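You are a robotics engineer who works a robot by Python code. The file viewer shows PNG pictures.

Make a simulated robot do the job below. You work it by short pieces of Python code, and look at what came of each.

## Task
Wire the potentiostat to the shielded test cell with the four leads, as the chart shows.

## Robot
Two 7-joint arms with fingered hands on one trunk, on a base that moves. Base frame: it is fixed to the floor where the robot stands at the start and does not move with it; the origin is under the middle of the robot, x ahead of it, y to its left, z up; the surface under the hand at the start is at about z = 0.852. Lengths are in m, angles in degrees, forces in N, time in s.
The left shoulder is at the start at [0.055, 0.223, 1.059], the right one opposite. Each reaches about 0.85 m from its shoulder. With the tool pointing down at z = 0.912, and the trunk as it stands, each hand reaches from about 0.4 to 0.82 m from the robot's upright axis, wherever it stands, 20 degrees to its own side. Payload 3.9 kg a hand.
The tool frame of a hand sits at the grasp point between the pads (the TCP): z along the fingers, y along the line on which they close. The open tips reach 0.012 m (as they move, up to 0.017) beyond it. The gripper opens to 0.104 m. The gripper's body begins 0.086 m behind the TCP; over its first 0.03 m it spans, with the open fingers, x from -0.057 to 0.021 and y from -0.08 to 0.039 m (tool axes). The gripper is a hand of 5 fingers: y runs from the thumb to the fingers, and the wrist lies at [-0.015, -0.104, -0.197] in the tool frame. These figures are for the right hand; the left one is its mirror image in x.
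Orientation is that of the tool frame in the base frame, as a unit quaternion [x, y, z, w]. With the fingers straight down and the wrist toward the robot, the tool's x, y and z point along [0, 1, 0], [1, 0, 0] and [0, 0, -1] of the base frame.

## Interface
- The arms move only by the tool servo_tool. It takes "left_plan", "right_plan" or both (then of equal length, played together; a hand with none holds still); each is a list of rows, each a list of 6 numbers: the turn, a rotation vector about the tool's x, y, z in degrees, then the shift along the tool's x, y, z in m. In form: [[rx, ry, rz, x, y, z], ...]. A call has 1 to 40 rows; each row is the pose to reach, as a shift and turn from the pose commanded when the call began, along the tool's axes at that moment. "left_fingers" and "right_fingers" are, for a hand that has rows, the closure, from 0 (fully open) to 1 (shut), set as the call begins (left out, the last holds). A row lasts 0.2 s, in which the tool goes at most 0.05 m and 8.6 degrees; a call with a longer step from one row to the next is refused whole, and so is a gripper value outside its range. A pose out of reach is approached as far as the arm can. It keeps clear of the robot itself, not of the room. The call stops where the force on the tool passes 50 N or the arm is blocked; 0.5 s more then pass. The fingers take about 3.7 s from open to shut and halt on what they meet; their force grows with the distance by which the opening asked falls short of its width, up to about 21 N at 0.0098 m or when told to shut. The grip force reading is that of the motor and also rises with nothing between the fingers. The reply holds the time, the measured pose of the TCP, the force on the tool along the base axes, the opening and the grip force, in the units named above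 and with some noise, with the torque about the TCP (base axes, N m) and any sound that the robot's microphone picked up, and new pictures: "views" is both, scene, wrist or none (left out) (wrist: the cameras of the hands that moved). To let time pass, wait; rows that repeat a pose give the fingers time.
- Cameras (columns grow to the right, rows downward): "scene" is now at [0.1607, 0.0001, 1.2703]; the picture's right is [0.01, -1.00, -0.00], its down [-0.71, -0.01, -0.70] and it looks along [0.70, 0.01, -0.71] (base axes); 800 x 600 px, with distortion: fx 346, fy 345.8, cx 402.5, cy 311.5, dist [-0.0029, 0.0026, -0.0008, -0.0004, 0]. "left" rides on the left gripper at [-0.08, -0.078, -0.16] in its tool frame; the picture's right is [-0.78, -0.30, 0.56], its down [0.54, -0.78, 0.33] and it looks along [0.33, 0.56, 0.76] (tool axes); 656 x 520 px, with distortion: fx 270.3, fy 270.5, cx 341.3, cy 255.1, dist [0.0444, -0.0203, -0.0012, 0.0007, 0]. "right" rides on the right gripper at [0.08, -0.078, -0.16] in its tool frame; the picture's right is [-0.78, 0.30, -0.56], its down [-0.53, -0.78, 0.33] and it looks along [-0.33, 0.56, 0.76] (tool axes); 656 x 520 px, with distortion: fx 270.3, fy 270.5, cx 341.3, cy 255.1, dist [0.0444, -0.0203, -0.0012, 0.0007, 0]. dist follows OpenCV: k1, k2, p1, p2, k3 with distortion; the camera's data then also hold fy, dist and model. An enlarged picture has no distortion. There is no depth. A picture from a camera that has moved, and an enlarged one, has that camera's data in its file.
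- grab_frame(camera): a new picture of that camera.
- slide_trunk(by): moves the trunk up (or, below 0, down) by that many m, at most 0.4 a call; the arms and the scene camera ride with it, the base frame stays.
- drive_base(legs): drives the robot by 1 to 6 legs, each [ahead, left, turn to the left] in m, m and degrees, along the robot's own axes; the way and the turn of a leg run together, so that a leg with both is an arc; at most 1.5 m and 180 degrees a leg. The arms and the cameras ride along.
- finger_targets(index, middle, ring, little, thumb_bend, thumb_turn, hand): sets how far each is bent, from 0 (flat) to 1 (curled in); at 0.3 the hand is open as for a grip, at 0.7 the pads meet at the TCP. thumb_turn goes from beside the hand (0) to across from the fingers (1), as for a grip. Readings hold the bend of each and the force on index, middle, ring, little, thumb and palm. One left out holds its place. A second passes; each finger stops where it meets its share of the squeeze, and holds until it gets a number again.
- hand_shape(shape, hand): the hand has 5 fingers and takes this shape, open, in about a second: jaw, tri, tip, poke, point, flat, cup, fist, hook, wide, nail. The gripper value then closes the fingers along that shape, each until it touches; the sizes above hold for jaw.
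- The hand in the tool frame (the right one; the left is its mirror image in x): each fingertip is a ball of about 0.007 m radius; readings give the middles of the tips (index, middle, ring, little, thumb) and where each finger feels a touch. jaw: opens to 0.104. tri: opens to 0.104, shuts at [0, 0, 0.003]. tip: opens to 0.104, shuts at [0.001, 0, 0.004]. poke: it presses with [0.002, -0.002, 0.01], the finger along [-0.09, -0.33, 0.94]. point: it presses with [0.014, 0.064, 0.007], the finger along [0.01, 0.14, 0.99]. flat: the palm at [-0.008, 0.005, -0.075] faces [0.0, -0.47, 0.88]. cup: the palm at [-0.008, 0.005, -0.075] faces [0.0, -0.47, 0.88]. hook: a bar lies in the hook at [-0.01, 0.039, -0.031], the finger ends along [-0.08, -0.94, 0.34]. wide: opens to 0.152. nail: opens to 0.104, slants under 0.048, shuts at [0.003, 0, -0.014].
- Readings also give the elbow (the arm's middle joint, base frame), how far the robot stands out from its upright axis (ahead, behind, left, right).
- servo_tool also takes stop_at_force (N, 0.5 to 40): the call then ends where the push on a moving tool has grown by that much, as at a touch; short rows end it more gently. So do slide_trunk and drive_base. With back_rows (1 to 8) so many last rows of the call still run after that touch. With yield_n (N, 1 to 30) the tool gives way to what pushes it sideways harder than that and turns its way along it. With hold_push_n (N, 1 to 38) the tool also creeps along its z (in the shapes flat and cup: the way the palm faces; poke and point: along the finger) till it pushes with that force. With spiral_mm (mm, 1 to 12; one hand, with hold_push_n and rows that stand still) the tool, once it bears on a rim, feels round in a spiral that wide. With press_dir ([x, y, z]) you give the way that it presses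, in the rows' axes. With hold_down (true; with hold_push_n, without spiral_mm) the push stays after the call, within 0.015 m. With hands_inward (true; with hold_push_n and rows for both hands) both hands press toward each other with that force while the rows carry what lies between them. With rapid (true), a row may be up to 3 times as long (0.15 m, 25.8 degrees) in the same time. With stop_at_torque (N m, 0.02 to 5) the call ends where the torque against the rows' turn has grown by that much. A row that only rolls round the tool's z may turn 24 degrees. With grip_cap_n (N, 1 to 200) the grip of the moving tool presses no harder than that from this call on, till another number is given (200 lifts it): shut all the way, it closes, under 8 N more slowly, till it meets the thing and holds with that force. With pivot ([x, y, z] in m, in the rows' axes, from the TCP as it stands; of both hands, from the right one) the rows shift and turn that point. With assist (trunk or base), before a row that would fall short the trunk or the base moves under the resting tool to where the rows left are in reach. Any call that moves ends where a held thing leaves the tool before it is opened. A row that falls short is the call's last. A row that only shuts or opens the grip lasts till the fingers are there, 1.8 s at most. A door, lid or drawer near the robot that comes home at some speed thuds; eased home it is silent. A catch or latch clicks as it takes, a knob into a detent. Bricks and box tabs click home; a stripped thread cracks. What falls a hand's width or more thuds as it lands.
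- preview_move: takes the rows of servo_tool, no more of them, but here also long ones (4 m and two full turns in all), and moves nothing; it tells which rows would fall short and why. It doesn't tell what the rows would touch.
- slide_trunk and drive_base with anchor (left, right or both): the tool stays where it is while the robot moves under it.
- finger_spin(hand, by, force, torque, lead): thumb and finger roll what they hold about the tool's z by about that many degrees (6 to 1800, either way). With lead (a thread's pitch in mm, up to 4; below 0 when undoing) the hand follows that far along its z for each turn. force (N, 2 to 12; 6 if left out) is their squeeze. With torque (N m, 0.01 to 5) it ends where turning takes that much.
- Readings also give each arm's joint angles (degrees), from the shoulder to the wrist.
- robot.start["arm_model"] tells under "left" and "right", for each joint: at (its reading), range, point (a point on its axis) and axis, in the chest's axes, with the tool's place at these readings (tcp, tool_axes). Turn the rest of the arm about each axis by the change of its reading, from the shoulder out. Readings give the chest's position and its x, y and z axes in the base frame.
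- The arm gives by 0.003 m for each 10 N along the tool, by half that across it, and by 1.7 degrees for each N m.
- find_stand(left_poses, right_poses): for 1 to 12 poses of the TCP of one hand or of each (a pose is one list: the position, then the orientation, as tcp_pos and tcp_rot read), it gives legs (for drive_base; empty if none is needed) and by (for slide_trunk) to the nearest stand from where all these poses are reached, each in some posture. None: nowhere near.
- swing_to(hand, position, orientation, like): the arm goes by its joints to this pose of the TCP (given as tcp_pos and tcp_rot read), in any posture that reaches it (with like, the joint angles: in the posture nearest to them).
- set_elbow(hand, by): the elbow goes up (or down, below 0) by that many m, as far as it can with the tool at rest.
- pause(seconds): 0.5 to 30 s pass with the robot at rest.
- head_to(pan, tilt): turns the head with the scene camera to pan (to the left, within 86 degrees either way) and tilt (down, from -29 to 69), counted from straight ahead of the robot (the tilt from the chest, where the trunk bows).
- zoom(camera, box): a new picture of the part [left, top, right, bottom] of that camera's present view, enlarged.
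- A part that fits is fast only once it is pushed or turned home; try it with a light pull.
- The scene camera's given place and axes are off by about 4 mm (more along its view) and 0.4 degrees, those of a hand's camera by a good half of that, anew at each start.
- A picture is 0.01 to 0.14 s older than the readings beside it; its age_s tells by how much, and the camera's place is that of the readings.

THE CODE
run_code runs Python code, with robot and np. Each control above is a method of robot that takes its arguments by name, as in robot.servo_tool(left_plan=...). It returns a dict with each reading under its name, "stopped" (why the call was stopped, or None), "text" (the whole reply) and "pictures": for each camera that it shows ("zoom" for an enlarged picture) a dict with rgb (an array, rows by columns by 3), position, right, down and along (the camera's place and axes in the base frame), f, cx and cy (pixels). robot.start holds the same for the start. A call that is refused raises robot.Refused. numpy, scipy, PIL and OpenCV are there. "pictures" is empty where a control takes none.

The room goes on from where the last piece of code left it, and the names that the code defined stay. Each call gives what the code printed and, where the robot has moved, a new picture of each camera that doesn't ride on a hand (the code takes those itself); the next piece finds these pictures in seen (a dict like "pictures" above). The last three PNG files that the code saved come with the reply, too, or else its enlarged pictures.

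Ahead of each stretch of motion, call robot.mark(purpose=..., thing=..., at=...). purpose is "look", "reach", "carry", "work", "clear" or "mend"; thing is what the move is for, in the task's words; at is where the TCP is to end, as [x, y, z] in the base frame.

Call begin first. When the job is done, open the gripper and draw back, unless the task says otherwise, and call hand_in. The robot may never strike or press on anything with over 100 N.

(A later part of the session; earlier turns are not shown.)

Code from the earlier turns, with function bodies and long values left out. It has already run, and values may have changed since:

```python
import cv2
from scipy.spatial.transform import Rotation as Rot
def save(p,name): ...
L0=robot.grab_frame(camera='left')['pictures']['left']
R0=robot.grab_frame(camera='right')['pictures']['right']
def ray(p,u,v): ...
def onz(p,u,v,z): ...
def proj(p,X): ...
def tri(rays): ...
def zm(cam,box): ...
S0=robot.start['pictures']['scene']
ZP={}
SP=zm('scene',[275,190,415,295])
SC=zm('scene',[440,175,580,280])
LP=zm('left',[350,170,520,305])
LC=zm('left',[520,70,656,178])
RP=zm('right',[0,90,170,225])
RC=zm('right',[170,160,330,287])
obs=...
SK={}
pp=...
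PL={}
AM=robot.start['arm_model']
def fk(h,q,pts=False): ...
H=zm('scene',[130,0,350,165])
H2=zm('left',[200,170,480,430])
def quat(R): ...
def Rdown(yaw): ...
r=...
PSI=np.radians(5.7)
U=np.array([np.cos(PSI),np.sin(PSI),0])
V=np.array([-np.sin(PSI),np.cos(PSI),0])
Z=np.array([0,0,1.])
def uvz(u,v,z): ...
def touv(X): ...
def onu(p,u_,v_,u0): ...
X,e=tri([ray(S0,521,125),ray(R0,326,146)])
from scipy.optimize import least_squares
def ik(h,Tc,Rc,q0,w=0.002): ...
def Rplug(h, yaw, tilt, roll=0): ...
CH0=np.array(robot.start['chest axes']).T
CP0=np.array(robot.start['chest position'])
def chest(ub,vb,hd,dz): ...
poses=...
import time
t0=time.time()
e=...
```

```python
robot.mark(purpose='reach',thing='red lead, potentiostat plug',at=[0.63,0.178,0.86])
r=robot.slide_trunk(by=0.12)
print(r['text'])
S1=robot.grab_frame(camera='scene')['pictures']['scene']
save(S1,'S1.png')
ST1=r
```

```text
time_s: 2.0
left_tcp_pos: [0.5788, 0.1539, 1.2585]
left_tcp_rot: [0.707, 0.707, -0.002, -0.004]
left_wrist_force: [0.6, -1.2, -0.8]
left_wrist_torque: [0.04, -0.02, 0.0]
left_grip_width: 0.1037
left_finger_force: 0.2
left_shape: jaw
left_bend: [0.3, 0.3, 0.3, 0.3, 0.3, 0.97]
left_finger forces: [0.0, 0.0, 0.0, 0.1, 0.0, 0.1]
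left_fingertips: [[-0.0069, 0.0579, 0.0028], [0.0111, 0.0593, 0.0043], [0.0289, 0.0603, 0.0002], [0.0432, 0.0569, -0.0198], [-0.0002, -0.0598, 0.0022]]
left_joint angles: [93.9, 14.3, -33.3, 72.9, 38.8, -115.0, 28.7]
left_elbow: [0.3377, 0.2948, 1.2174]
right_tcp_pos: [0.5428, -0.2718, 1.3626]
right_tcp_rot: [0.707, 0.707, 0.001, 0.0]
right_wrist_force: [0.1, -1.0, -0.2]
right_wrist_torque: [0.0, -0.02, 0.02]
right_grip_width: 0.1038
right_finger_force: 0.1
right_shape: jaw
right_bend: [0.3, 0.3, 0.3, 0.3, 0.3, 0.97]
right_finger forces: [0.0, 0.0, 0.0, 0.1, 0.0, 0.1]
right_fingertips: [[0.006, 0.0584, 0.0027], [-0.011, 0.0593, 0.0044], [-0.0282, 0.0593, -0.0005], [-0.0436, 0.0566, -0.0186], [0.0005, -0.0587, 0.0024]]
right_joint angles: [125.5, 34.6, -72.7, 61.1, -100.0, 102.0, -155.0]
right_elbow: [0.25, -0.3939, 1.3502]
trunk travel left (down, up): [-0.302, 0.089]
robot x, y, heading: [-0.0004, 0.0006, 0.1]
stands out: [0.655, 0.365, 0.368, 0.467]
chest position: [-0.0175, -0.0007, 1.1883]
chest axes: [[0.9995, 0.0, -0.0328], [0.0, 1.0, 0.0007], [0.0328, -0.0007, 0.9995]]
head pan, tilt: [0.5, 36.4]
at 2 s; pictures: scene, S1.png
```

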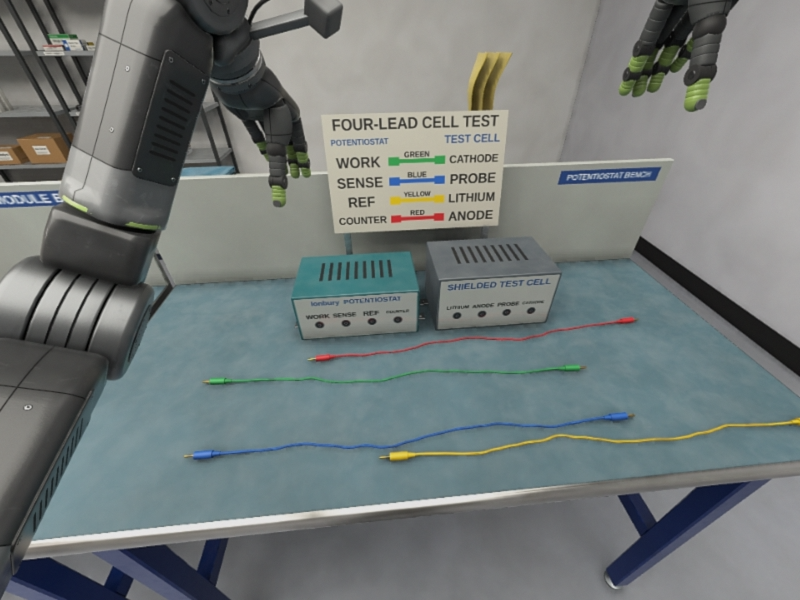

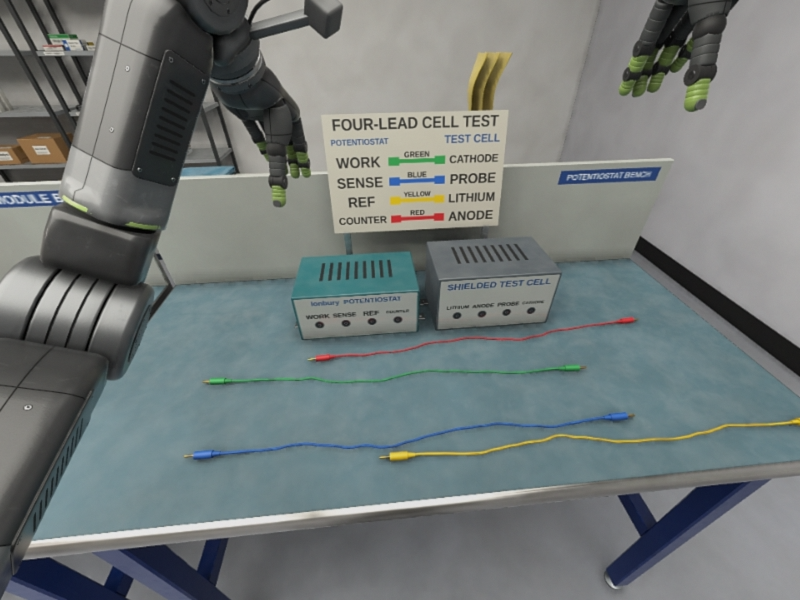

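```python
NAMES=list(SK.keys())
OB=[]  # (cam, stand, name, pose dict, u,v, frame id)
def meta(p): return {k:v for k,v in p.items() if k!='rgb'}
def find_disc(p,X,maxd=0.016,dbg=False):
    c=proj(p,X); h,w=p['rgb'].shape[:2]
    ring=np.array([proj(p,X+0.01*(np.cos(a)*V+np.sin(a)*Z)) for a in np.linspace(0,2*np.pi,36,endpoint=False)],np.float32)
    Aexp=cv2.contourArea(ring); sc=p['f']/((X-p['position'])@p['along'])
    g=cv2.GaussianBlur(p['rgb'].astype(np.float32).mean(2),(0,0),0.8)
    x0,x1,y0,y1=[int(v) for v in(max(0,c[0]-.025*sc),min(w,c[0]+.025*sc),max(0,c[1]-.025*sc),min(h,c[1]+.025*sc))]
    if x1-x0<10 or y1-y0<10: return None
    sub=g[y0:y1,x0:x1]; lo,hi=np.percentile(sub,2),np.percentile(sub,75)
    m=(g<lo+0.42*(hi-lo)).astype(np.uint8)
    best=None
    for ct in cv2.findContours(m,cv2.RETR_LIST,cv2.CHAIN_APPROX_NONE)[0]:
        A=cv2.contourArea(ct)
        if not(0.65*Aexp<A<1.4*Aexp) or len(ct)<20: continue
        q=ct[:,0]
        if q.min()<1 or q[:,0].max()>w-2 or q[:,1].max()>h-2: continue
        (ex,ey),(a,b),an=cv2.fitEllipse(ct)
        if abs(A/(np.pi*a*b/4)-1)>0.02 or A/cv2.contourArea(cv2.convexHull(ct))<0.95: continue
        d=np.hypot(ex-c[0],ey-c[1])/sc
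        if d<maxd and(best is None or d<best[0]): best=(d,ex,ey,A/Aexp)
    if best is None: return None
    (px,py),_,_=cv2.fitEllipse(ring)
    return np.array([best[1]-(px-c[0]),best[2]-(py-c[1])]),best[3]
def zat(cam,p,X,mag=6):
    h,w=(600,800) if cam=='scene' else (520,656)
    c=proj(p,X); a,b=w/mag/2,h/mag/2
    cx=np.clip(c[0],a,w-a); cy=np.clip(c[1],b,h-b)
    return zm(cam,[cx-a,cy-b,cx+a,cy+b])
FID=[0]
def sight(cam,stand,names=None,verbose=True):
    p=robot.grab_frame(camera=cam)['pictures'][cam]; h,w=p['rgb'].shape[:2]; FID[0]+=1; got=[]
    for n in (names or NAMES):
        X=SK[n]
        if (X-p['position'])@p['along']<0.5*np.linalg.norm(X-p['position']): continue
        c=proj(p,X)
        if not(8<c[0]<w-8 and 8<c[1]<h-8): continue
        dist=(X-p['position'])@p['along']
        z=zat(cam,p,X,6 if dist>0.22 else 4); f=find_disc(z,X)
        if f is None: continue
        OB.append((cam,stand,n,meta(z),f[0][0],f[0][1],FID[0])); got.append((n,round(f[1],2)))
    if verbose: print(cam,got)
    return p
for k,o in obs.items():
    for (p,u_,v_) in o:
        cam='scene' if (p is SP or p is SC) else 'left' if (p is LP or p is LC) else 'right'
        f=find_disc(p,SK[k]); print(k,cam,None if f is None else (f[0]-[u_,v_],round(f[1],2)))
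        if f is not None: u_,v_=f[0]
        OB.append((cam,0,k,meta(p),u_,v_,{'scene':-1,'left':-2,'right':-3}[cam]))
for c in('scene','left','right'): sight(c,0)
tgt=uvz(0.075,0.31,0)
print(tgt)
```

```text
WORK scene (array([-0.1956, -0.7661]), 1.01)
WORK left (array([-0.5591, -0.7761]), 0.98)
SENSE scene (array([ 0.0818, -0.8245]), 0.96)
SENSE left (array([-0.4776, -0.7893]), 0.94)
SENSE right (array([ 0.2745, -0.0742]), 0.95)
REF scene (array([-0.1919, -0.6223]), 0.96)
REF left (array([-0.3594, -1.2228]), 0.94)
REF right (array([ 0.0019, -0.3134]), 0.94)
COUNTER scene (array([-0.0025, -0.7065]), 0.97)
COUNTER left (array([-0.6367, -0.97  ]), 0.94)
COUNTER right (array([ 0.228 , -0.3278]), 0.93)
LITHIUM scene (array([-0.5015, -0.6314]), 0.96)
LITHIUM left (array([-0.9241, -0.5292]), 0.96)
LITHIUM right (array([0.1652, 0.1944]), 0.91)
ANODE scene (array([-0.5846, -0.7895]), 0.96)
ANODE left (array([-1.7943, -0.5853]), 0.95)
ANODE right (array([-0.0064, -0.3241]), 0.9)
PROBE scene (array([-0.676 , -0.7587]), 0.95)
PROBE right (array([-0.6609, -0.5638]), 0.89)
CATHODE scene (array([-0.9334, -0.8393]), 0.95)
CATHODE right (array([-0.1995, -0.6567]), 0.88)
scene [('WORK', 0.98), ('SENSE', 0.95), ('REF', 0.95), ('COUNTER', 0.95), ('LITHIUM', 0.95), ('ANODE', 0.94), ('PROBE', 0.94), ('CATHODE', 0.95)]
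left [('WORK', 0.98), ('SENSE', 0.95), ('REF', 0.95), ('COUNTER', 0.95), ('LITHIUM', 0.95), ('ANODE', 0.95), ('PROBE', 0.94)]
right [('WORK', 0.98), ('SENSE', 0.96), ('REF', 0.95), ('COUNTER', 0.94), ('LITHIUM', 0.93), ('ANODE', 0.91), ('PROBE', 0.9), ('CATHODE', 0.89)]
[0.0438 0.3159 0.    ]
at 2 s; pictures: 055_zoom.png, 056_zoom.png, 057_zoom.png
```

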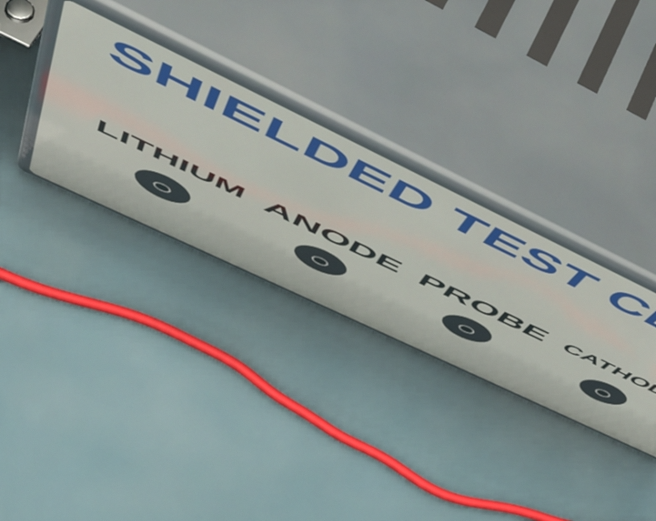

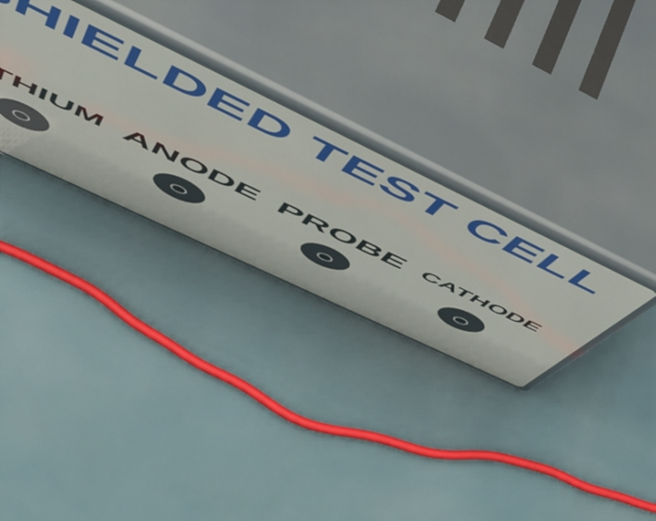

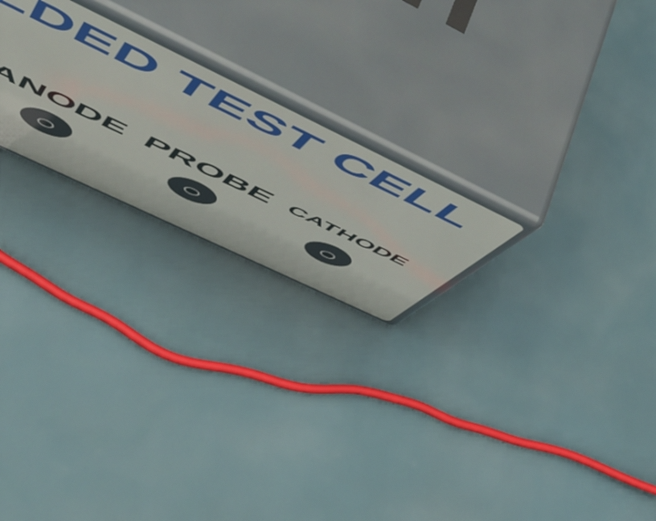

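```python
robot.mark(purpose='reach',thing='red lead, potentiostat plug',at=[0.63,0.178,0.86])
r=robot.drive_base(legs=[[0.060,0.312,5.6]])
def show(r,hs=('left','right')):
    print('t',r['time_s'],'stopped',r['stopped'],r['robot x, y, heading'],'chest',r['chest position'])
    for h in hs:
        print(h,'uvz',touv(np.array(r[h+'_tcp_pos'])),r[h+'_tcp_rot'],'F',touv(np.array(r[h+'_wrist_force'])).round(1),'w',r[h+'_grip_width'],'gf',r[h+'_finger_force'],r[h+'_finger forces'],'q',r[h+'_joint angles'])
    ex=[l for l in r['text'].split('\n') if not l.startswith(('time_s','left_tcp','right_tcp','left_wrist','right_wrist','left_grip_w','right_grip_w','left_finger','right_finger','left_shape','right_shape','left_bend','right_bend','left_joint','right_joint','left_elbow','right_elbow','trunk travel','robot x','stands out','chest','head pan'))]
    if ex: print('  >>',ex)
show(r); LAST=r
```

```text
t 4.7 stopped None [0.0477, 0.3081, 5.9] chest [0.026, 0.307, 1.1873]
left uvz [0.6536 0.4596 1.2581] [0.67, 0.743, -0.002, -0.001] F [-0.3 -0.5  0.1] w 0.1037 gf 0.1 [0.0, 0.1, 0.1, 0.2, 0.1, 0.0] q [93.9, 14.3, -33.3, 72.9, 38.9, -115.0, 28.7]
right uvz [0.6164 0.0327 1.364 ] [0.671, 0.742, 0.0, 0.0] F [-0.3 -0.4  0.7] w 0.1038 gf 0.1 [0.1, 0.0, 0.1, 0.0, 0.1, 0.0] q [125.7, 34.5, -72.7, 60.9, -100.0, 102.2, -155.1]
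at 5 s; pictures: scene
```

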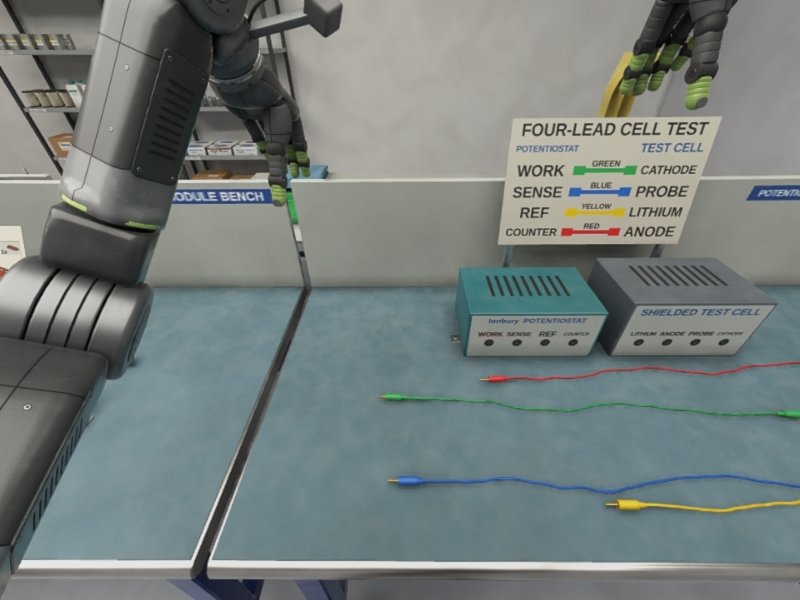

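```python
for c in('scene','right'): sight(c,1)
from scipy.spatial.transform import Slerp
from scipy.interpolate import PchipInterpolator, CubicSpline
def pose(h,r=None):
    r=r or LAST; return np.array(r[h+'_tcp_pos'],float),Rot.from_quat(r[h+'_tcp_rot']).as_matrix()
def path(T0,R0,wps,step=0.04,ang=7.0,n=None):
    Ts=[T0]+[w[0] for w in wps]; Rs=[R0]+[w[1] for w in wps]
    seg=[max(np.linalg.norm(Ts[i+1]-Ts[i])/step,np.degrees(Rot.from_matrix(Rs[i].T@Rs[i+1]).magnitude())/ang,1e-3) for i in range(len(wps))]
    s=np.r_[0,np.cumsum(seg)]
    fT=PchipInterpolator(s,np.array([touv(t) for t in Ts])); fR=Slerp(s,Rot.from_matrix(Rs))
    N=n or max(1,int(np.ceil(s[-1]*1.25)))
    while True:
        t=np.arange(1,N+1)/N
        e=(0.5*t+0.5*(3*t*t-2*t**3)) if N>2 else t
        ss=np.clip(e*s[-1],0,s[-1]); out=[(uvz(*fT(x)),fR(x).as_matrix()) for x in ss]
        al=[(T0,R0)]+out
        if all(np.linalg.norm(al[i+1][0]-al[i][0])<0.049 and np.degrees(Rot.from_matrix(al[i][1].T@al[i+1][1]).magnitude())<8.4 for i in range(N)): return out
        N+=1
def rows_of(T0,R0,P):
    return [[float(x) for x in np.r_[np.degrees(Rot.from_matrix(R0.T@R).as_rotvec()),R0.T@(T-T0)]] for T,R in P]
def go(h,wps,step=0.04,ang=7.0,fingers=None,hold=0,preview=False,**kw):
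    global LAST
    T0,R0=pose(h); rows=rows_of(T0,R0,path(T0,R0,wps,step,ang)); rows+= [rows[-1]]*hold
    a={h+'_plan':rows}
    if preview: print(len(rows),robot.preview_move(**a)['text']); return
    if fingers is not None: a[h+'_fingers']=fingers
    LAST=robot.servo_tool(**a,**kw); show(LAST,(h,))
    T,R=pose(h); print('   err mm',(touv(T-wps[-1][0])*1000).round(1),'deg',touv(np.degrees(Rot.from_matrix(R@wps[-1][1].T).as_rotvec())).round(2))
    return LAST
def rel(h,d,n=1,fingers=None,hold=0,**kw):
    global LAST
    T0,R0=pose(h); dd=R0.T@uvz(*d)
    rows=[[0,0,0]+[float(x) for x in dd*(i+1)/n] for i in range(n)]; rows+=[rows[-1]]*hold
    a={h+'_plan':rows}
    if fingers is not None: a[h+'_fingers']=fingers
    LAST=robot.servo_tool(**a,**kw); show(LAST,(h,)); return LAST
W=[(uvz(0.635,0.11,0.93),Rplug('right',99.3,10))]
go('right',W,preview=True)
robot.mark(purpose='reach',thing='red lead, potentiostat plug',at=[0.63,0.175,0.86])
LAST=robot.hand_shape(shape='nail',hand='right'); print(LAST['right_fingertips'],LAST['right_bend'])
go('right',W,fingers=0.77)
print(LAST['right_fingertips'],LAST['right_bend'])
s=sight('scene',1); p=sight('right',1)
save(p,'a.png'); save(zat('scene',s,pose('right')[0]+[0,0,0.02],4),'b.png')
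T,R=pose('right'); save(zat('right',p,T,2.5),'c.png')
```

```text
scene [('WORK', 0.99), ('SENSE', 0.96), ('REF', 0.95), ('COUNTER', 0.96), ('LITHIUM', 0.96), ('ANODE', 0.95), ('PROBE', 0.95), ('CATHODE', 0.95)]
right [('WORK', 0.92), ('SENSE', 0.88), ('REF', 0.88), ('COUNTER', 0.87)]
14 every row is in reach
right fingertips at the last pose, as now bent (base frame): [[0.676, 0.189, 0.93], [0.679, 0.172, 0.926], [0.682, 0.155, 0.927], [0.683, 0.137, 0.944], [0.561, 0.164, 0.93]]
[[0.0005, 0.0586, 0.0032], [-0.0094, -0.0045, -0.0462], [-0.0233, -0.0068, -0.0529], [-0.0382, -0.0081, -0.0565], [0.0005, -0.0587, 0.0024]] [0.31, 0.92, 0.94, 0.93, 0.3, 0.97]
t 9.6 stopped None [0.0477, 0.308, 5.9] chest [0.0265, 0.3063, 1.185]
right uvz [0.636  0.1113 0.9314] [0.645, 0.759, 0.056, -0.065] F [ 0.1  0.6 -0.5] w 0.0246 gf 0.1 [0.0, 0.0, 0.1, 0.0, 0.0, 0.2] q [78.6, 49.6, -83.0, 98.3, -122.0, 56.8, -124.5]
  >> ["right joints allow a turn about the tool's z of: [150.0, -20.0]"]
   err mm [1.  1.3 1.4] deg [-0.15 -0.08 -0.02]
[[0.0024, 0.0183, -0.0139], [-0.0094, -0.005, -0.0473], [-0.0252, -0.0065, -0.0545], [-0.0362, -0.0088, -0.0623], [0.0022, -0.0203, -0.0152]] [0.71, 0.93, 0.95, 0.96, 0.5, 1.0]
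scene [('WORK', 1.0)]
right [('WORK', 1.08)]
at 10 s; pictures: scene, a.png, b.png, c.png
```

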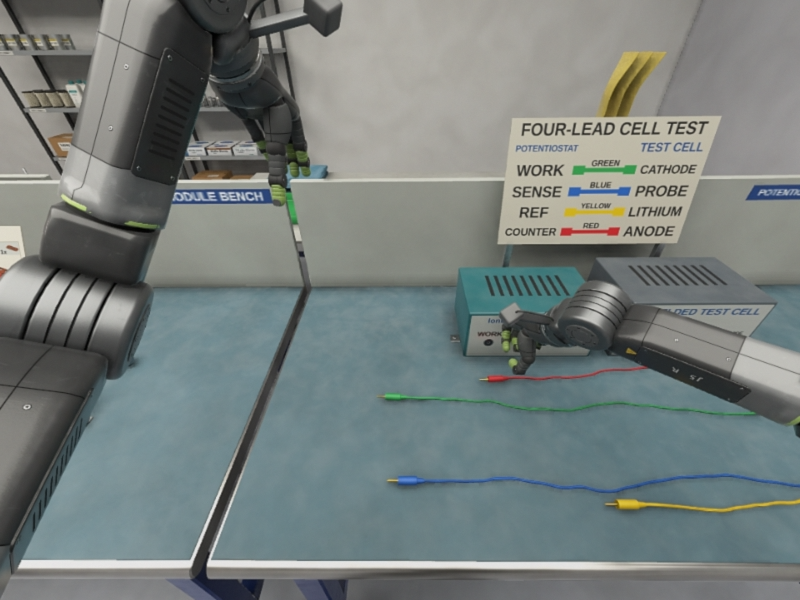

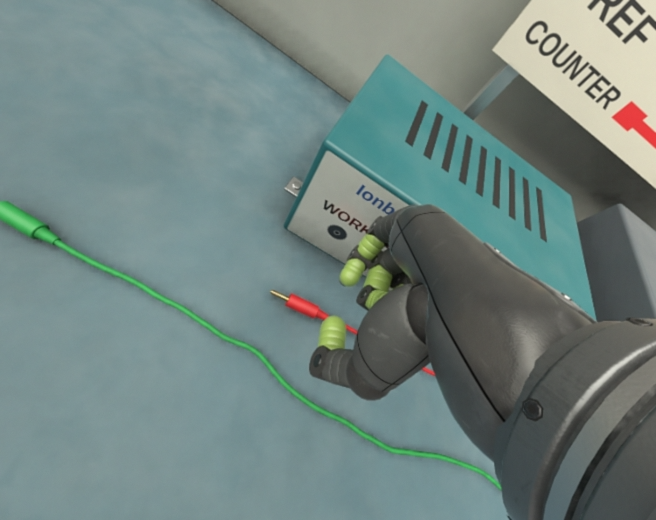

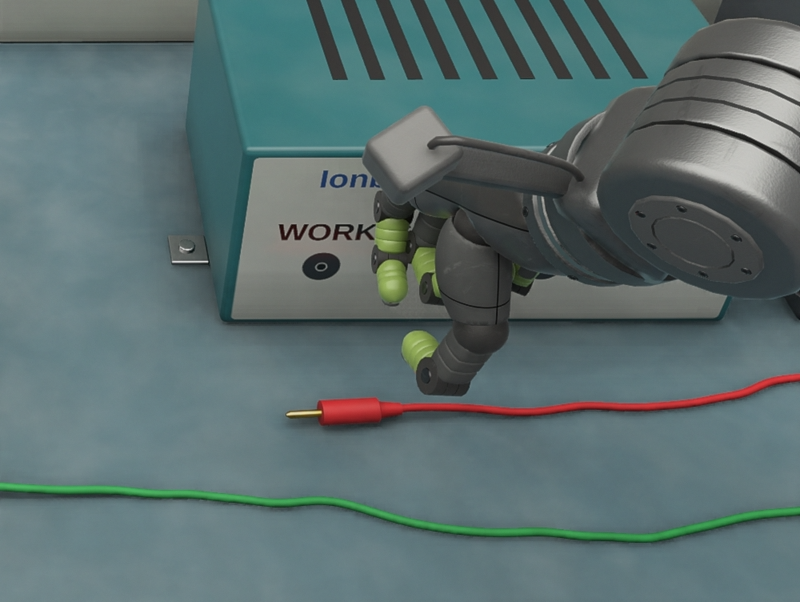

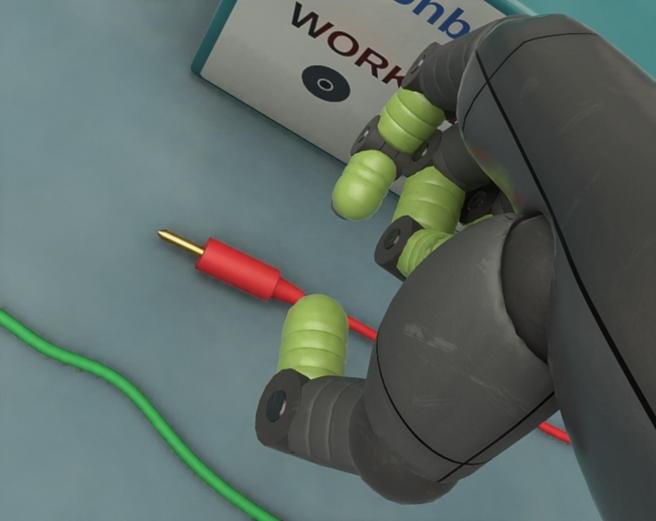

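```python
T,R=pose('right'); ft=np.array(LAST['right_fingertips'])
mid=T+R@((ft[0]+ft[4])/2)
A1=zat('right',p,mid+R@[0.004,-0.004,0],5); B1=zat('scene',s,mid+[0,0,-0.02],6)
def mark(p,pts,rad=None):
    im=p['rgb'].copy()
    for i,X in enumerate(pts):
        c=proj(p,X); cv2.drawMarker(im,(int(round(c[0])),int(round(c[1]))),(255,0,255),cv2.MARKER_CROSS,9,1)
        if rad:
            d=X-p['position']; d/=np.linalg.norm(d); e1=np.cross(d,Z); e1/=np.linalg.norm(e1); e2=np.cross(d,e1)
            for a in np.linspace(0,6.28,40):
                c=proj(p,X+rad[i]*(np.cos(a)*e1+np.sin(a)*e2)); cv2.circle(im,(int(round(c[0])),int(round(c[1]))),0,(255,0,255),-1)
    return im
tp=[T+R@ft[0],T+R@ft[4]]
save(mark(A1,tp,[.007,.0077]),'a.png'); save(mark(B1,tp,[.007,.0077]),'b.png')
b=zat('scene',s,pose('right')[0]+[0,0,0.02],4); c=zat('right',p,T,2.5)
for nm,pb,pc in [('thumb IP face',(427,376),(277,406)),('mid DIP face',(425,290),(392,243)),('index DIP',(376,257),(365,137)),('index PIP',(379,207),(418,66))]:
    X,e=tri([ray(b,*pb),ray(c,*pc)]); print(nm,R.T@(X-T),e)
X,e=tri([ray(b,286,414),ray(c,158,233)]); print('tip',touv(X),e, touv(onz(b,286,414,.8585)),touv(onz(c,158,233,.8585)))
HOV=LAST
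```

```text
thumb IP face [ 0.0063 -0.0453 -0.0171] [np.float64(0.0024963759280610667), np.float64(0.0024963759280609435)]
mid DIP face [-0.0046  0.001  -0.0261] [np.float64(0.0022218728723276716), np.float64(0.00222187287232767)]
index DIP [ 0.0128  0.0232 -0.0256] [np.float64(0.0022470644473094044), np.float64(0.002247064447309316)]
index PIP [ 0.0214  0.0248 -0.0556] [np.float64(0.002201257157756767), np.float64(0.002201257157756914)]
tip [0.6445 0.153  0.8624] [np.float64(0.0024109222989308256), np.float64(0.0024109222989309813)] [0.6463 0.1499 0.8585] [0.6473 0.155  0.8585]
at 10 s; pictures: a.png, b.png
```

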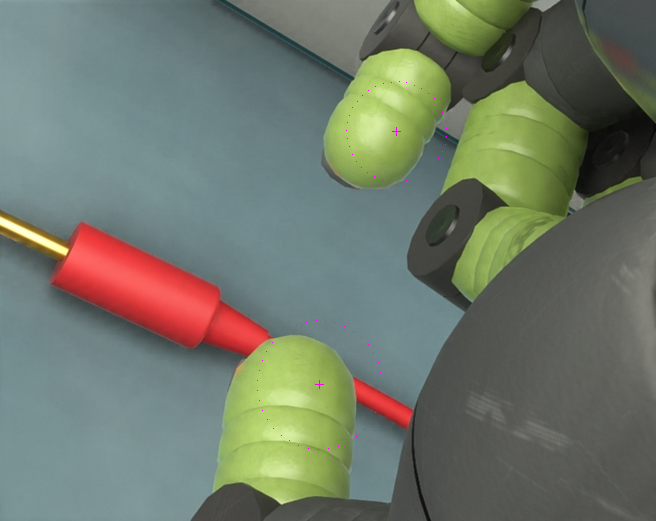

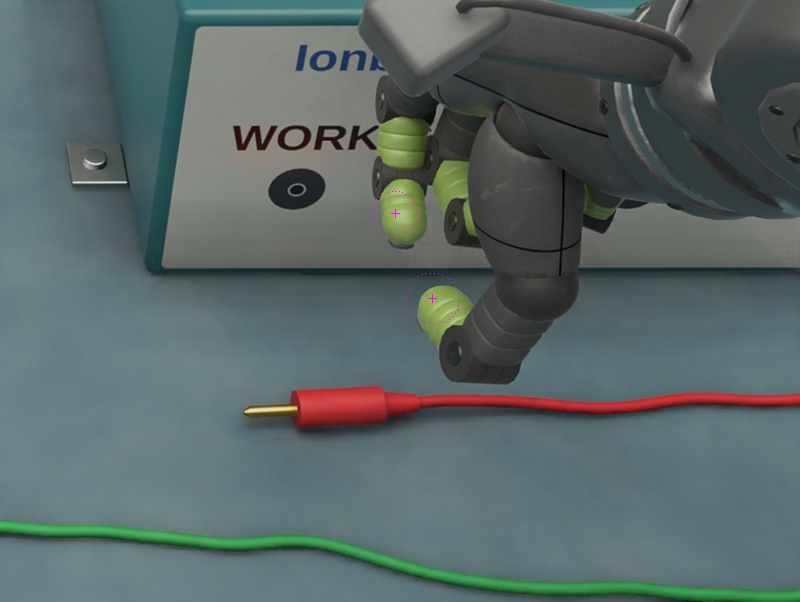

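```python
PTS=[]  # free points: (cam,stand,name,pose,u,v,fid)
KN=[]   # points known in tool frame: (cam,pose,u,v,Xworld,sigma,fid)
fs,fr=FID[0]-1,FID[0]
KN+=[('right',meta(A1),374.5,138,tp[0],.0005),('right',meta(A1),293,395,tp[1],.001),('scene',meta(B1),404,220,tp[0],.001),('scene',meta(B1),442,310,tp[1],.0013)]
PTS+=[('scene',1,'redtip',meta(b),286,414,fs),('right',1,'redtip',meta(c),158,233,fr),('scene',0,'redtip',meta(SP),60,558.5,-1),('left',0,'redtip',meta(H2),443,314,-2)]
PZ={'redtip':(0.8585,0.002)}
CAMS=['scene','left','right']
CAL={c:np.zeros(6) for c in CAMS}
def adj(p,d):
    M=np.array([p['right'],p['down'],p['along']]).T
    M2=M@Rot.from_rotvec(d[3:]).as_matrix(); q=dict(p)
    q['position']=np.array(p['position'])+M@d[:3]; q['right'],q['down'],q['along']=M2.T; return q
def cal(cam,p): return adj(p,CAL[cam])
def BA(ref,verbose=True,fpos=.0004,frot=.08,sodo=(.004,.3)):
    global SK,CAL,YAW,BAOUT
    allo=OB+PTS
    fids=sorted({o[6] for o in allo}); stands=sorted({o[1] for o in allo}-{ref}); pn=sorted({o[2] for o in PTS})
    i_s=18+10; i_p=i_s+3*len(stands); i_f=i_p+3*len(pn); n=i_f+6*len(fids)
    x0=np.zeros(n)
    x0[18:28]=[*SK['WORK'],PSI,.06,*SK['LITHIUM'],PSI,.06]
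    for j,nm in enumerate(pn): x0[i_p+3*j:i_p+3*j+3]=tri([ray(o[3],o[4],o[5]) for o in PTS if o[2]==nm])[0]
    def arrs(ps,us,vs):
        return (np.array([p['position'] for p in ps]),np.array([np.array([p['right'],p['down'],p['along']]) for p in ps]),np.array([[(u-p['cx'])/p['f'],(v-p['cy'])/p['f']] for p,u,v in zip(ps,us,vs)]))
    C,M,xy=arrs([o[3] for o in allo],[o[4] for o in allo],[o[5] for o in allo])
    ci=np.array([CAMS.index(o[0]) for o in allo]); fi=np.array([fids.index(o[6]) for o in allo]); si=np.array([-1 if o[1]==ref else stands.index(o[1]) for o in allo])
    pi=np.array([(NAMES+pn).index(o[2]) for o in allo]); sg=np.array([(0.4 if o[2] in NAMES else 1.2)/o[3]['f'] for o in allo])
    Ck,Mk,xyk=arrs([o[1] for o in KN],[o[2] for o in KN],[o[3] for o in KN]); ck=np.array([CAMS.index(o[0]) for o in KN]); Xk=np.array([o[4] for o in KN]); sk=np.array([o[5] for o in KN])
    def socks(x):
        out=[]
        for b_ in(18,23):
            for k in range(4): out.append(x[b_:b_+3]+k*x[b_+4]*np.array([np.sin(x[b_+3]),-np.cos(x[b_+3]),0]))
        return np.array(out)
    def f(x,parts=False):
        cd=x[:18].reshape(3,6); X=np.vstack([socks(x),x[i_p:i_f].reshape(-1,3)])[pi]
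        sd=np.vstack([x[i_s:i_p].reshape(-1,3),np.zeros(3)])[si]
        X=X+np.c_[sd[:,0]-sd[:,2]*X[:,1],sd[:,1]+sd[:,2]*X[:,0],0*sd[:,0]]
        d=cd[ci]+x[i_f:].reshape(-1,6)[fi]
        c=Rot.from_rotvec(-d[:,3:]).apply(np.einsum('nij,nj->ni',M,X-C)-d[:,:3])
        r1=((c[:,:2]/c[:,2:]-xy)/sg[:,None])
        d=cd[ck]; c=Rot.from_rotvec(-d[:,3:]).apply(np.einsum('nij,nj->ni',Mk,Xk-Ck)-d[:,:3])
        r2=((c[:,:2]/c[:,2:]-xyk)*c[:,2:]/sk[:,None])
        pr=cd/np.array([[.003,.003,.005]+[np.radians(.35)]*3]+[[.002,.002,.003]+[np.radians(.22)]*3]*2)
        r3=x[i_s:i_p].reshape(-1,3)/[sodo[0],sodo[0],np.radians(sodo[1])]
        r4=x[i_f:].reshape(-1,6)/([fpos]*3+[np.radians(frot)]*3)
        r5=np.array([(x[22]-x[27])/.0001,(x[22]-.06)/.0005,(x[20]-x[25])/.003])
        if parts: return r1,r2,pr,r3,r4
        return np.r_[r1.ravel(),r2.ravel(),pr.ravel(),r3.ravel(),r4.ravel(),r5]
    s_=least_squares(f,x0,x_scale=1e-3,loss='soft_l1',f_scale=2.5,max_nfev=30); x=s_.x
    sd=np.sqrt(np.diag(np.linalg.inv(s_.jac.T@s_.jac)))
    for j,c_ in enumerate(CAMS): CAL[c_]=x[6*j:6*j+6]
    for nm,X in zip(NAMES,socks(x)): SK[nm]=X
    YAW=np.degrees([x[21],x[26]])
    BAOUT={nm:x[i_p+3*j:i_p+3*j+3] for j,nm in enumerate(pn)}
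    if verbose:
        print('rms',[round(float(np.sqrt((a**2).mean())),2) for a in f(x,True)])
        for j,c_ in enumerate(CAMS): print(c_,(CAL[c_][:3]*1000).round(1),np.degrees(CAL[c_][3:]).round(2),'sd',(sd[6*j:6*j+3]*1000).round(1),np.degrees(sd[6*j+3:6*j+6]).round(2))
        print('WORK',touv(SK['WORK']),'LITH',touv(SK['LITHIUM']),'yaw',YAW,'pitch',x[22],'sd',sd[18:21]*1000)
        print('stands',x[i_s:i_p].reshape(-1,3)*[1000,1000,57.3]); print({k:touv(v) for k,v in BAOUT.items()})
    return f(x,True)
res=BA(1); print(res[1]); print(res[4].round(1))
```

```text
rms [0.31, 0.35, 0.71, 0.12, 0.45]
scene [ 2.7 -3.7  1.9] [-0.02 -0.38  0.26] sd [1.3 1.9 1.5] [0.16 0.11 0.1 ]
left [-0.1  2.1 -0.9] [-0.13  0.06  0.02] sd [1.3 1.4 1.5] [0.16 0.12 0.12]
right [ 2.7 -1.6 -0.4] [-0.18  0.07  0.05] sd [0.5 0.6 1.6] [0.13 0.1  0.11]
WORK [0.7201 0.1276 0.8977] LITH [ 0.7225 -0.1928  0.8977] yaw [6.1339 6.1246] pitch 0.06005687981127688 sd [1.4586 0.6879 1.7537]
stands [[-0.7414  0.4231  0.0067]]
{'redtip': array([0.6494, 0.1527, 0.8594])}
[[ 0.1733  0.0739]
 [ 0.3951 -0.4241]
 [-0.0866  0.6062]
 [-0.0111 -0.4571]]
[[ 0.3  0.6  0.6 -0.8  0.8 -0.7]
 [ 0.8 -0.1  0.1 -0.3  0.9 -0.7]
 [ 0.2 -0.2  0.6  0.2 -0.1  0.1]
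 [-0.1 -0.  -0.5  0.  -0.   0. ]
 [-0.8  0.3 -0.1  0.1 -0.7  0.7]
 [-0.7 -0.3  0.  -0.  -0.3  0. ]
 [ 0.1 -0.  -0.   0.  -0.1 -0. ]
 [-0.3 -0.5 -0.7  0.6 -1.3  0.6]
 [ 0.   0.  -0.  -0.   0.1 -0. ]
 [ 0.7  0.1  0.  -0.1  0.6  0.2]]
at 10 s; pictures: none, as the robot has not moved
```

```python
DIM=dict(r=.0065,L=.030,pin=.018,pr=.002,b0=.0042,b1=.0028,bl=.012)
HUE={'red':(358,14,.35),'green':(132,22,.33),'blue':(218,12,.45),'yellow':(48,12,.4)}
def masks(p,col):
    hsv=cv2.cvtColor(cv2.GaussianBlur(p['rgb'],(0,0),.7).astype(np.float32)/255,cv2.COLOR_RGB2HSV)
    Hh,S_,V_=hsv[...,0],hsv[...,1],hsv[...,2]
    dh=lambda c:np.abs((Hh-c+180)%360-180)
    c,w,sm=HUE[col]
    body=(dh(c)<w)&(S_>sm)&(V_>.12); gold=(dh(50)<22)&(S_>.22)
    fing=(dh(82)<14)&(S_>.25)
    return body,gold,fing
def frame(d):
    e1=np.cross(d,Z); e1/=np.linalg.norm(e1); return e1,np.cross(e1,d)
def dirv(yaw,pit): return np.array([np.cos(yaw)*np.cos(pit),np.sin(yaw)*np.cos(pit),np.sin(pit)])
AA=np.linspace(0,2*np.pi,40,endpoint=False)
def projn(p,X):
    X=X-p['position']; z=X@p['along']; return np.c_[p['f']*(X@p['right'])/z+p['cx'],p['f']*(X@p['down'])/z+p['cy']]
from scipy.spatial import ConvexHull
def hulls(p,P,d,D):
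    e1,e2=frame(d); cir=np.outer(np.cos(AA),e1)+np.outer(np.sin(AA),e2)
    parts=[[(0,D['r']),(-D['L']+.001,D['r']),(-D['L'],D['r']-.001)],[(0,D['pr']),(D['pin']-.0025,D['pr']),(D['pin'],.0005)],[(-D['L'],D['b0']),(-D['L']-D['bl'],D['b1'])]]
    return [ConvexHull(projn(p,np.vstack([P+s*d+r*cir for s,r in pt]))) for pt in parts]
def sdist(hs,q): return np.min([np.max(q@h.equations[:,:2].T+h.equations[:,2],1) for h in hs],0)
from scipy.ndimage import map_coordinates
def edgepts(p,col,P,d,tol):
    body,gold,fing=masks(p,col); sc=p['f']/((P-p['position'])@p['along'])
    m=cv2.morphologyEx((body|(gold&~fing)).astype(np.uint8),cv2.MORPH_CLOSE,cv2.getStructuringElement(cv2.MORPH_ELLIPSE,(5,5)))
    cts=[c[:,0] for c in cv2.findContours(m,cv2.RETR_EXTERNAL,cv2.CHAIN_APPROX_NONE)[0] if len(c)>30]
    if not cts: return np.zeros((0,2))
    q=np.vstack(cts); h,w=m.shape
    fg=cv2.dilate(cv2.morphologyEx(fing.astype(np.uint8),cv2.MORPH_OPEN,np.ones((5,5))),np.ones((11,11)))
    q=q[(fg[q[:,1],q[:,0]]==0)&(q.min(1)>3)&(q[:,0]<w-4)&(q[:,1]<h-4)].astype(float)
    hs=hulls(p,P,d,DIM); q=q[np.abs(sdist(hs,q))<tol*sc]
    a,b=projn(p,np.array([P-(DIM['L']+.008)*d,P])); q=q[(q-a)@(b-a)>0]
    if len(q)<5: return q
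    # refine along the model normal to the strongest colour edge
    n=np.c_[sdist(hs,q+[.5,0])-sdist(hs,q-[.5,0]),sdist(hs,q+[0,.5])-sdist(hs,q-[0,.5])]; n/=np.linalg.norm(n,axis=1)[:,None]+1e-9
    ts=np.arange(-2.5,3.51,.25); img=cv2.GaussianBlur(p['rgb'].astype(np.float32),(0,0),1.0)
    S_=q[:,None]+ts[None,:,None]*n[:,None]
    v=np.stack([map_coordinates(img[...,k],[S_[...,1],S_[...,0]],order=1) for k in range(3)],-1)
    g=np.linalg.norm(np.gradient(v,axis=1),axis=2)**4+1e-9
    return q+((g*ts).sum(1)/g.sum(1))[:,None]*n
def fitplug(views,col,P,d,zprior=None,dims=False,tols=(.005,.002,.001,.0008),extra=None,verbose=True):
    x=np.r_[P,np.arctan2(d[1],d[0]),np.arcsin(d[2])]; ks=list(DIM) if dims else []
    x=np.r_[x,[DIM[k] for k in ks]]
    for tol in tols:
        Q=[edgepts(p,col,x[:3],dirv(*x[3:5]),tol) for p in views]
        def f(x):
            D=dict(DIM); D.update(dict(zip(ks,x[5:]))); dd=dirv(*x[3:5])
            r=[sdist(hulls(p,x[:3],dd,D),q) for p,q in zip(views,Q) if len(q)]
            r=np.concatenate(r); c=max(0.7,tol*1000); r=np.sign(r)*c*np.sqrt(np.log1p((r/c)**2))
            if zprior is not None: r=np.r_[r,((x[:3]-.015*dd)[2]-zprior)/2e-5,x[4]/.001]
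            if extra is not None: r=np.r_[r,extra(x[:3],dd)]
            return r
        s_=least_squares(f,x,x_scale=[1e-3]*3+[.03]*2+[1e-3]*len(ks),diff_step=None,max_nfev=25); x=s_.x
    if verbose: print('fit',col,'front',touv(x[:3]),'yaw,pitch',np.degrees(x[3:5]).round(1),'rms',np.sqrt((s_.fun**2).mean()).round(2),[len(q) for q in Q],dict(zip(ks,(x[5:]*1000).round(2))))
    return x[:3],dirv(*x[3:5])
def overlay(p,P,d,pts=()):
    im=mark(p,pts)
    for h in hulls(p,P,d,DIM): cv2.polylines(im,[np.round(h.points[h.vertices]*16).astype(np.int32)],True,(255,255,255),1,cv2.LINE_AA,4)
    return im
d0=dirv(np.radians(99.3),0); P0=BAOUT['redtip']-.018*d0
A2=cal('right',zat('right',p,P0-.01*d0,6)); B2=cal('scene',B1)
P1,d1=fitplug([A2],'red',P0,d0,zprior=.8585,dims=True)
P2,d2=fitplug([B2],'red',P0,d0,zprior=.8585,dims=True)
P3,d3=fitplug([A2,B2],'red',P0,d0)
P4,d4=fitplug([A2],'red',P0,d0)
save(overlay(A2,P3,d3),'a.png'); save(overlay(B2,P3,d3),'b.png')
```

```text
fit red front [0.6514 0.1353 0.8585] yaw,pitch [100.   0.] rms 0.67 [694] {'r': np.float64(6.43), 'L': np.float64(34.53), 'pin': np.float64(18.41), 'pr': np.float64(1.91), 'b0': np.float64(4.51), 'b1': np.float64(4.89), 'bl': np.float64(-4.8)}
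fit red front [0.6519 0.1348 0.8585] yaw,pitch [100.2   0. ] rms 0.33 [337] {'r': np.float64(6.26), 'L': np.float64(30.55), 'pin': np.float64(17.55), 'pr': np.float64(1.18), 'b0': np.float64(3.75), 'b1': np.float64(0.0), 'bl': np.float64(1107.99)}
fit red front [0.6512 0.1353 0.8591] yaw,pitch [99.7 -0.8] rms 0.65 [696, 336] {}
fit red front [0.6519 0.1352 0.8572] yaw,pitch [99.5 -1.1] rms 0.52 [694] {}
at 10 s; pictures: a.png, b.png
```

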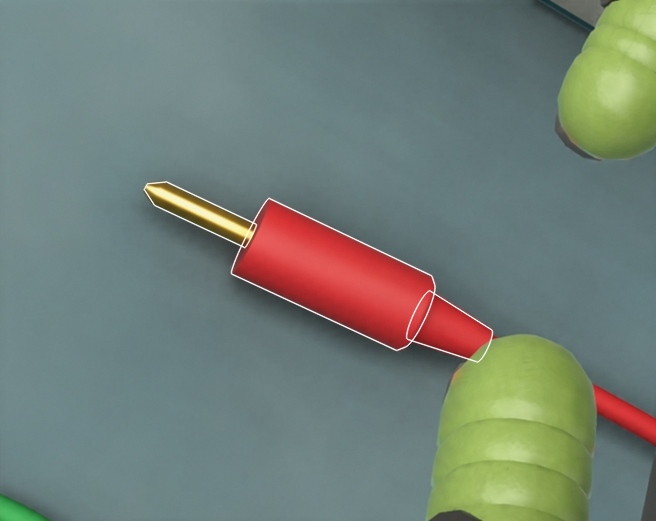

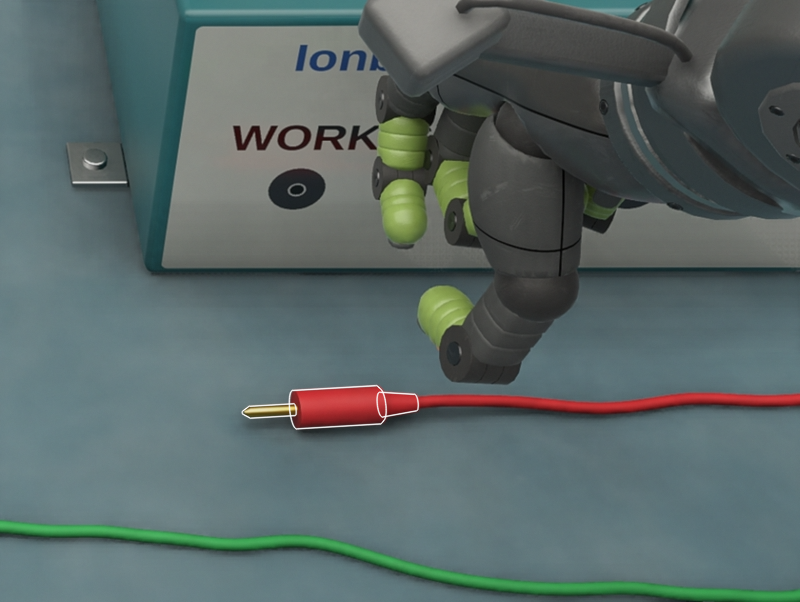

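```python
bc,cc=cal('scene',b),cal('right',c)
for nm,pb,pc in [('thumb IP face',(427,376),(277,406)),('thumb MCP',(480,325),(399,437)),('mid DIP face',(425,290),(392,243)),('index DIP',(376,257),(365,137)),('index PIP',(379,207),(418,66))]:
    X,e=tri([ray(bc,*pb),ray(cc,*pc)]); print(nm,R.T@(X-T),e)
C2=cal('right',zat('right',p,T+R@[0,-.04,-.02],5)); save(C2,'a.png')
save(cv2.resize(B1['rgb'][170:410,330:650],None,fx=2.5,fy=2.5,interpolation=cv2.INTER_CUBIC),'b.png')
print(R.T@(B2['position']-T), R.T@B2['right'],R.T@B2['down'])
print(R.T@(C2['position']-T), R.T@C2['right'],R.T@C2['down'])
```

```text
thumb IP face [ 0.0073 -0.0435 -0.0197] [np.float64(0.00034530586142145973), np.float64(0.0003453058614214381)]
thumb MCP [-0.0005 -0.0475 -0.0563] [np.float64(0.0011381624862121737), np.float64(0.0011381624862120648)]
mid DIP face [-0.0031  0.0019 -0.0293] [np.float64(2.87707494536641e-07), np.float64(2.877074946590387e-07)]
index DIP [ 0.0105  0.0297 -0.0226] [np.float64(8.330257703171361e-05), np.float64(8.33025770316853e-05)]
index PIP [ 0.0125  0.0433 -0.0428] [np.float64(0.0003972052019282825), np.float64(0.0003972052019282984)]
[ 0.2965 -0.4473 -0.4363] [-0.9855 -0.0491 -0.1623] [-0.0976 -0.6188  0.7795]
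[ 0.0792 -0.0773 -0.1613] [-0.7771  0.2954 -0.5557] [-0.5324 -0.7794  0.3303]
at 10 s; pictures: a.png, b.png
```

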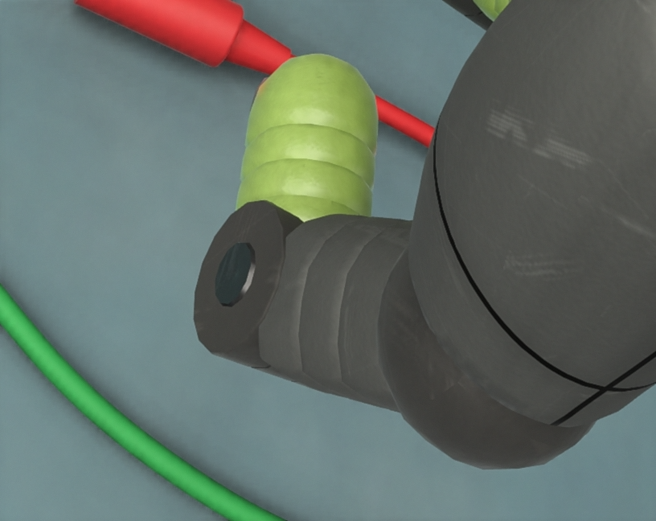

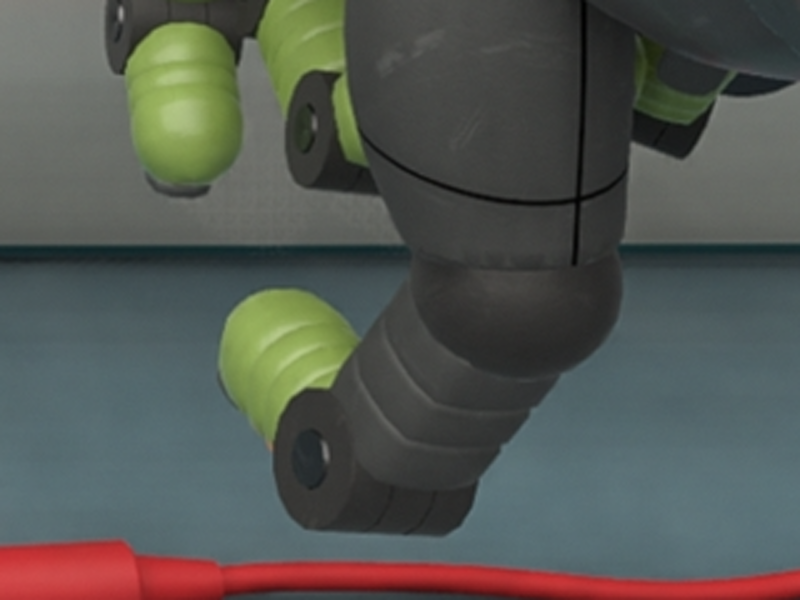

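```python
TILT=8; GB=0.018; TZ=0.852
def pinch_off(h): return np.array([0.0025 if h=='right' else -0.0025,-0.0007,-0.0143])
def pregrasp(h,P,d,dz):
    Rg=Rplug(h,np.degrees(np.arctan2(d[1],d[0])),TILT); G=P-GB*d; G[2]=TZ+0.008+dz
    return G-Rg@pinch_off(h),Rg
robot.mark(purpose='reach',thing='red lead, potentiostat plug',at=list(pregrasp('right',P1,d1,0)[0]))
go('right',[pregrasp('right',P1,d1,0.022),pregrasp('right',P1,d1,0.004)],step=0.015)
def look(h,name='a.png',P=None,d=None,mag=4):
    T,R=pose(h); p=robot.grab_frame(camera=h)['pictures'][h]
    s=1 if h=='right' else -1
    z=cal(h,zat(h,p,T+R@[s*0.014,0,-0.012],mag))
    if name: save(z['rgb'] if P is None else overlay(z,P,d),name)
    return z
def looks(X,name='b.png',P=None,d=None,mag=6,cam='scene'):
    p=robot.grab_frame(camera=cam)['pictures'][cam]
    z=cal(cam,zat(cam,p,X,mag))
    if name: save(z['rgb'] if P is None else overlay(z,P,d),name)
    return z
za=look('right',P=P1,d=d1); zb=looks(P1)
Pq,dq=fitplug([za],'red',P1,d1,zprior=.8585)
T,R=pose('right'); print(R.T@(Pq-GB*dq-T),R.T@dq)
```

```text
t 11.6 stopped None [0.0477, 0.308, 5.9] chest [0.0267, 0.3064, 1.185]
right uvz [0.652  0.1167 0.8494] [0.642, 0.763, 0.046, -0.058] F [-0.  -0.2 -0.2] w 0.0246 gf 0.0 [0.1, 0.0, 0.0, 0.0, 0.0, 0.0] q [71.4, 44.1, -85.8, 89.1, -129.0, 48.9, -124.4]
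  >> ["right joints allow a turn about the tool's z of: [130.0, -20.0]"]
   err mm [-1.5 -0.2 -0.1] deg [ 0.47  0.28 -0.09]
fit red front [0.6524 0.135  0.8585] yaw,pitch [99.7 -0. ] rms 0.6 [607] {}
[ 0.0016  0.0016 -0.009 ] [0.989  0.002  0.1478]
at 12 s; pictures: scene, a.png, b.png
```

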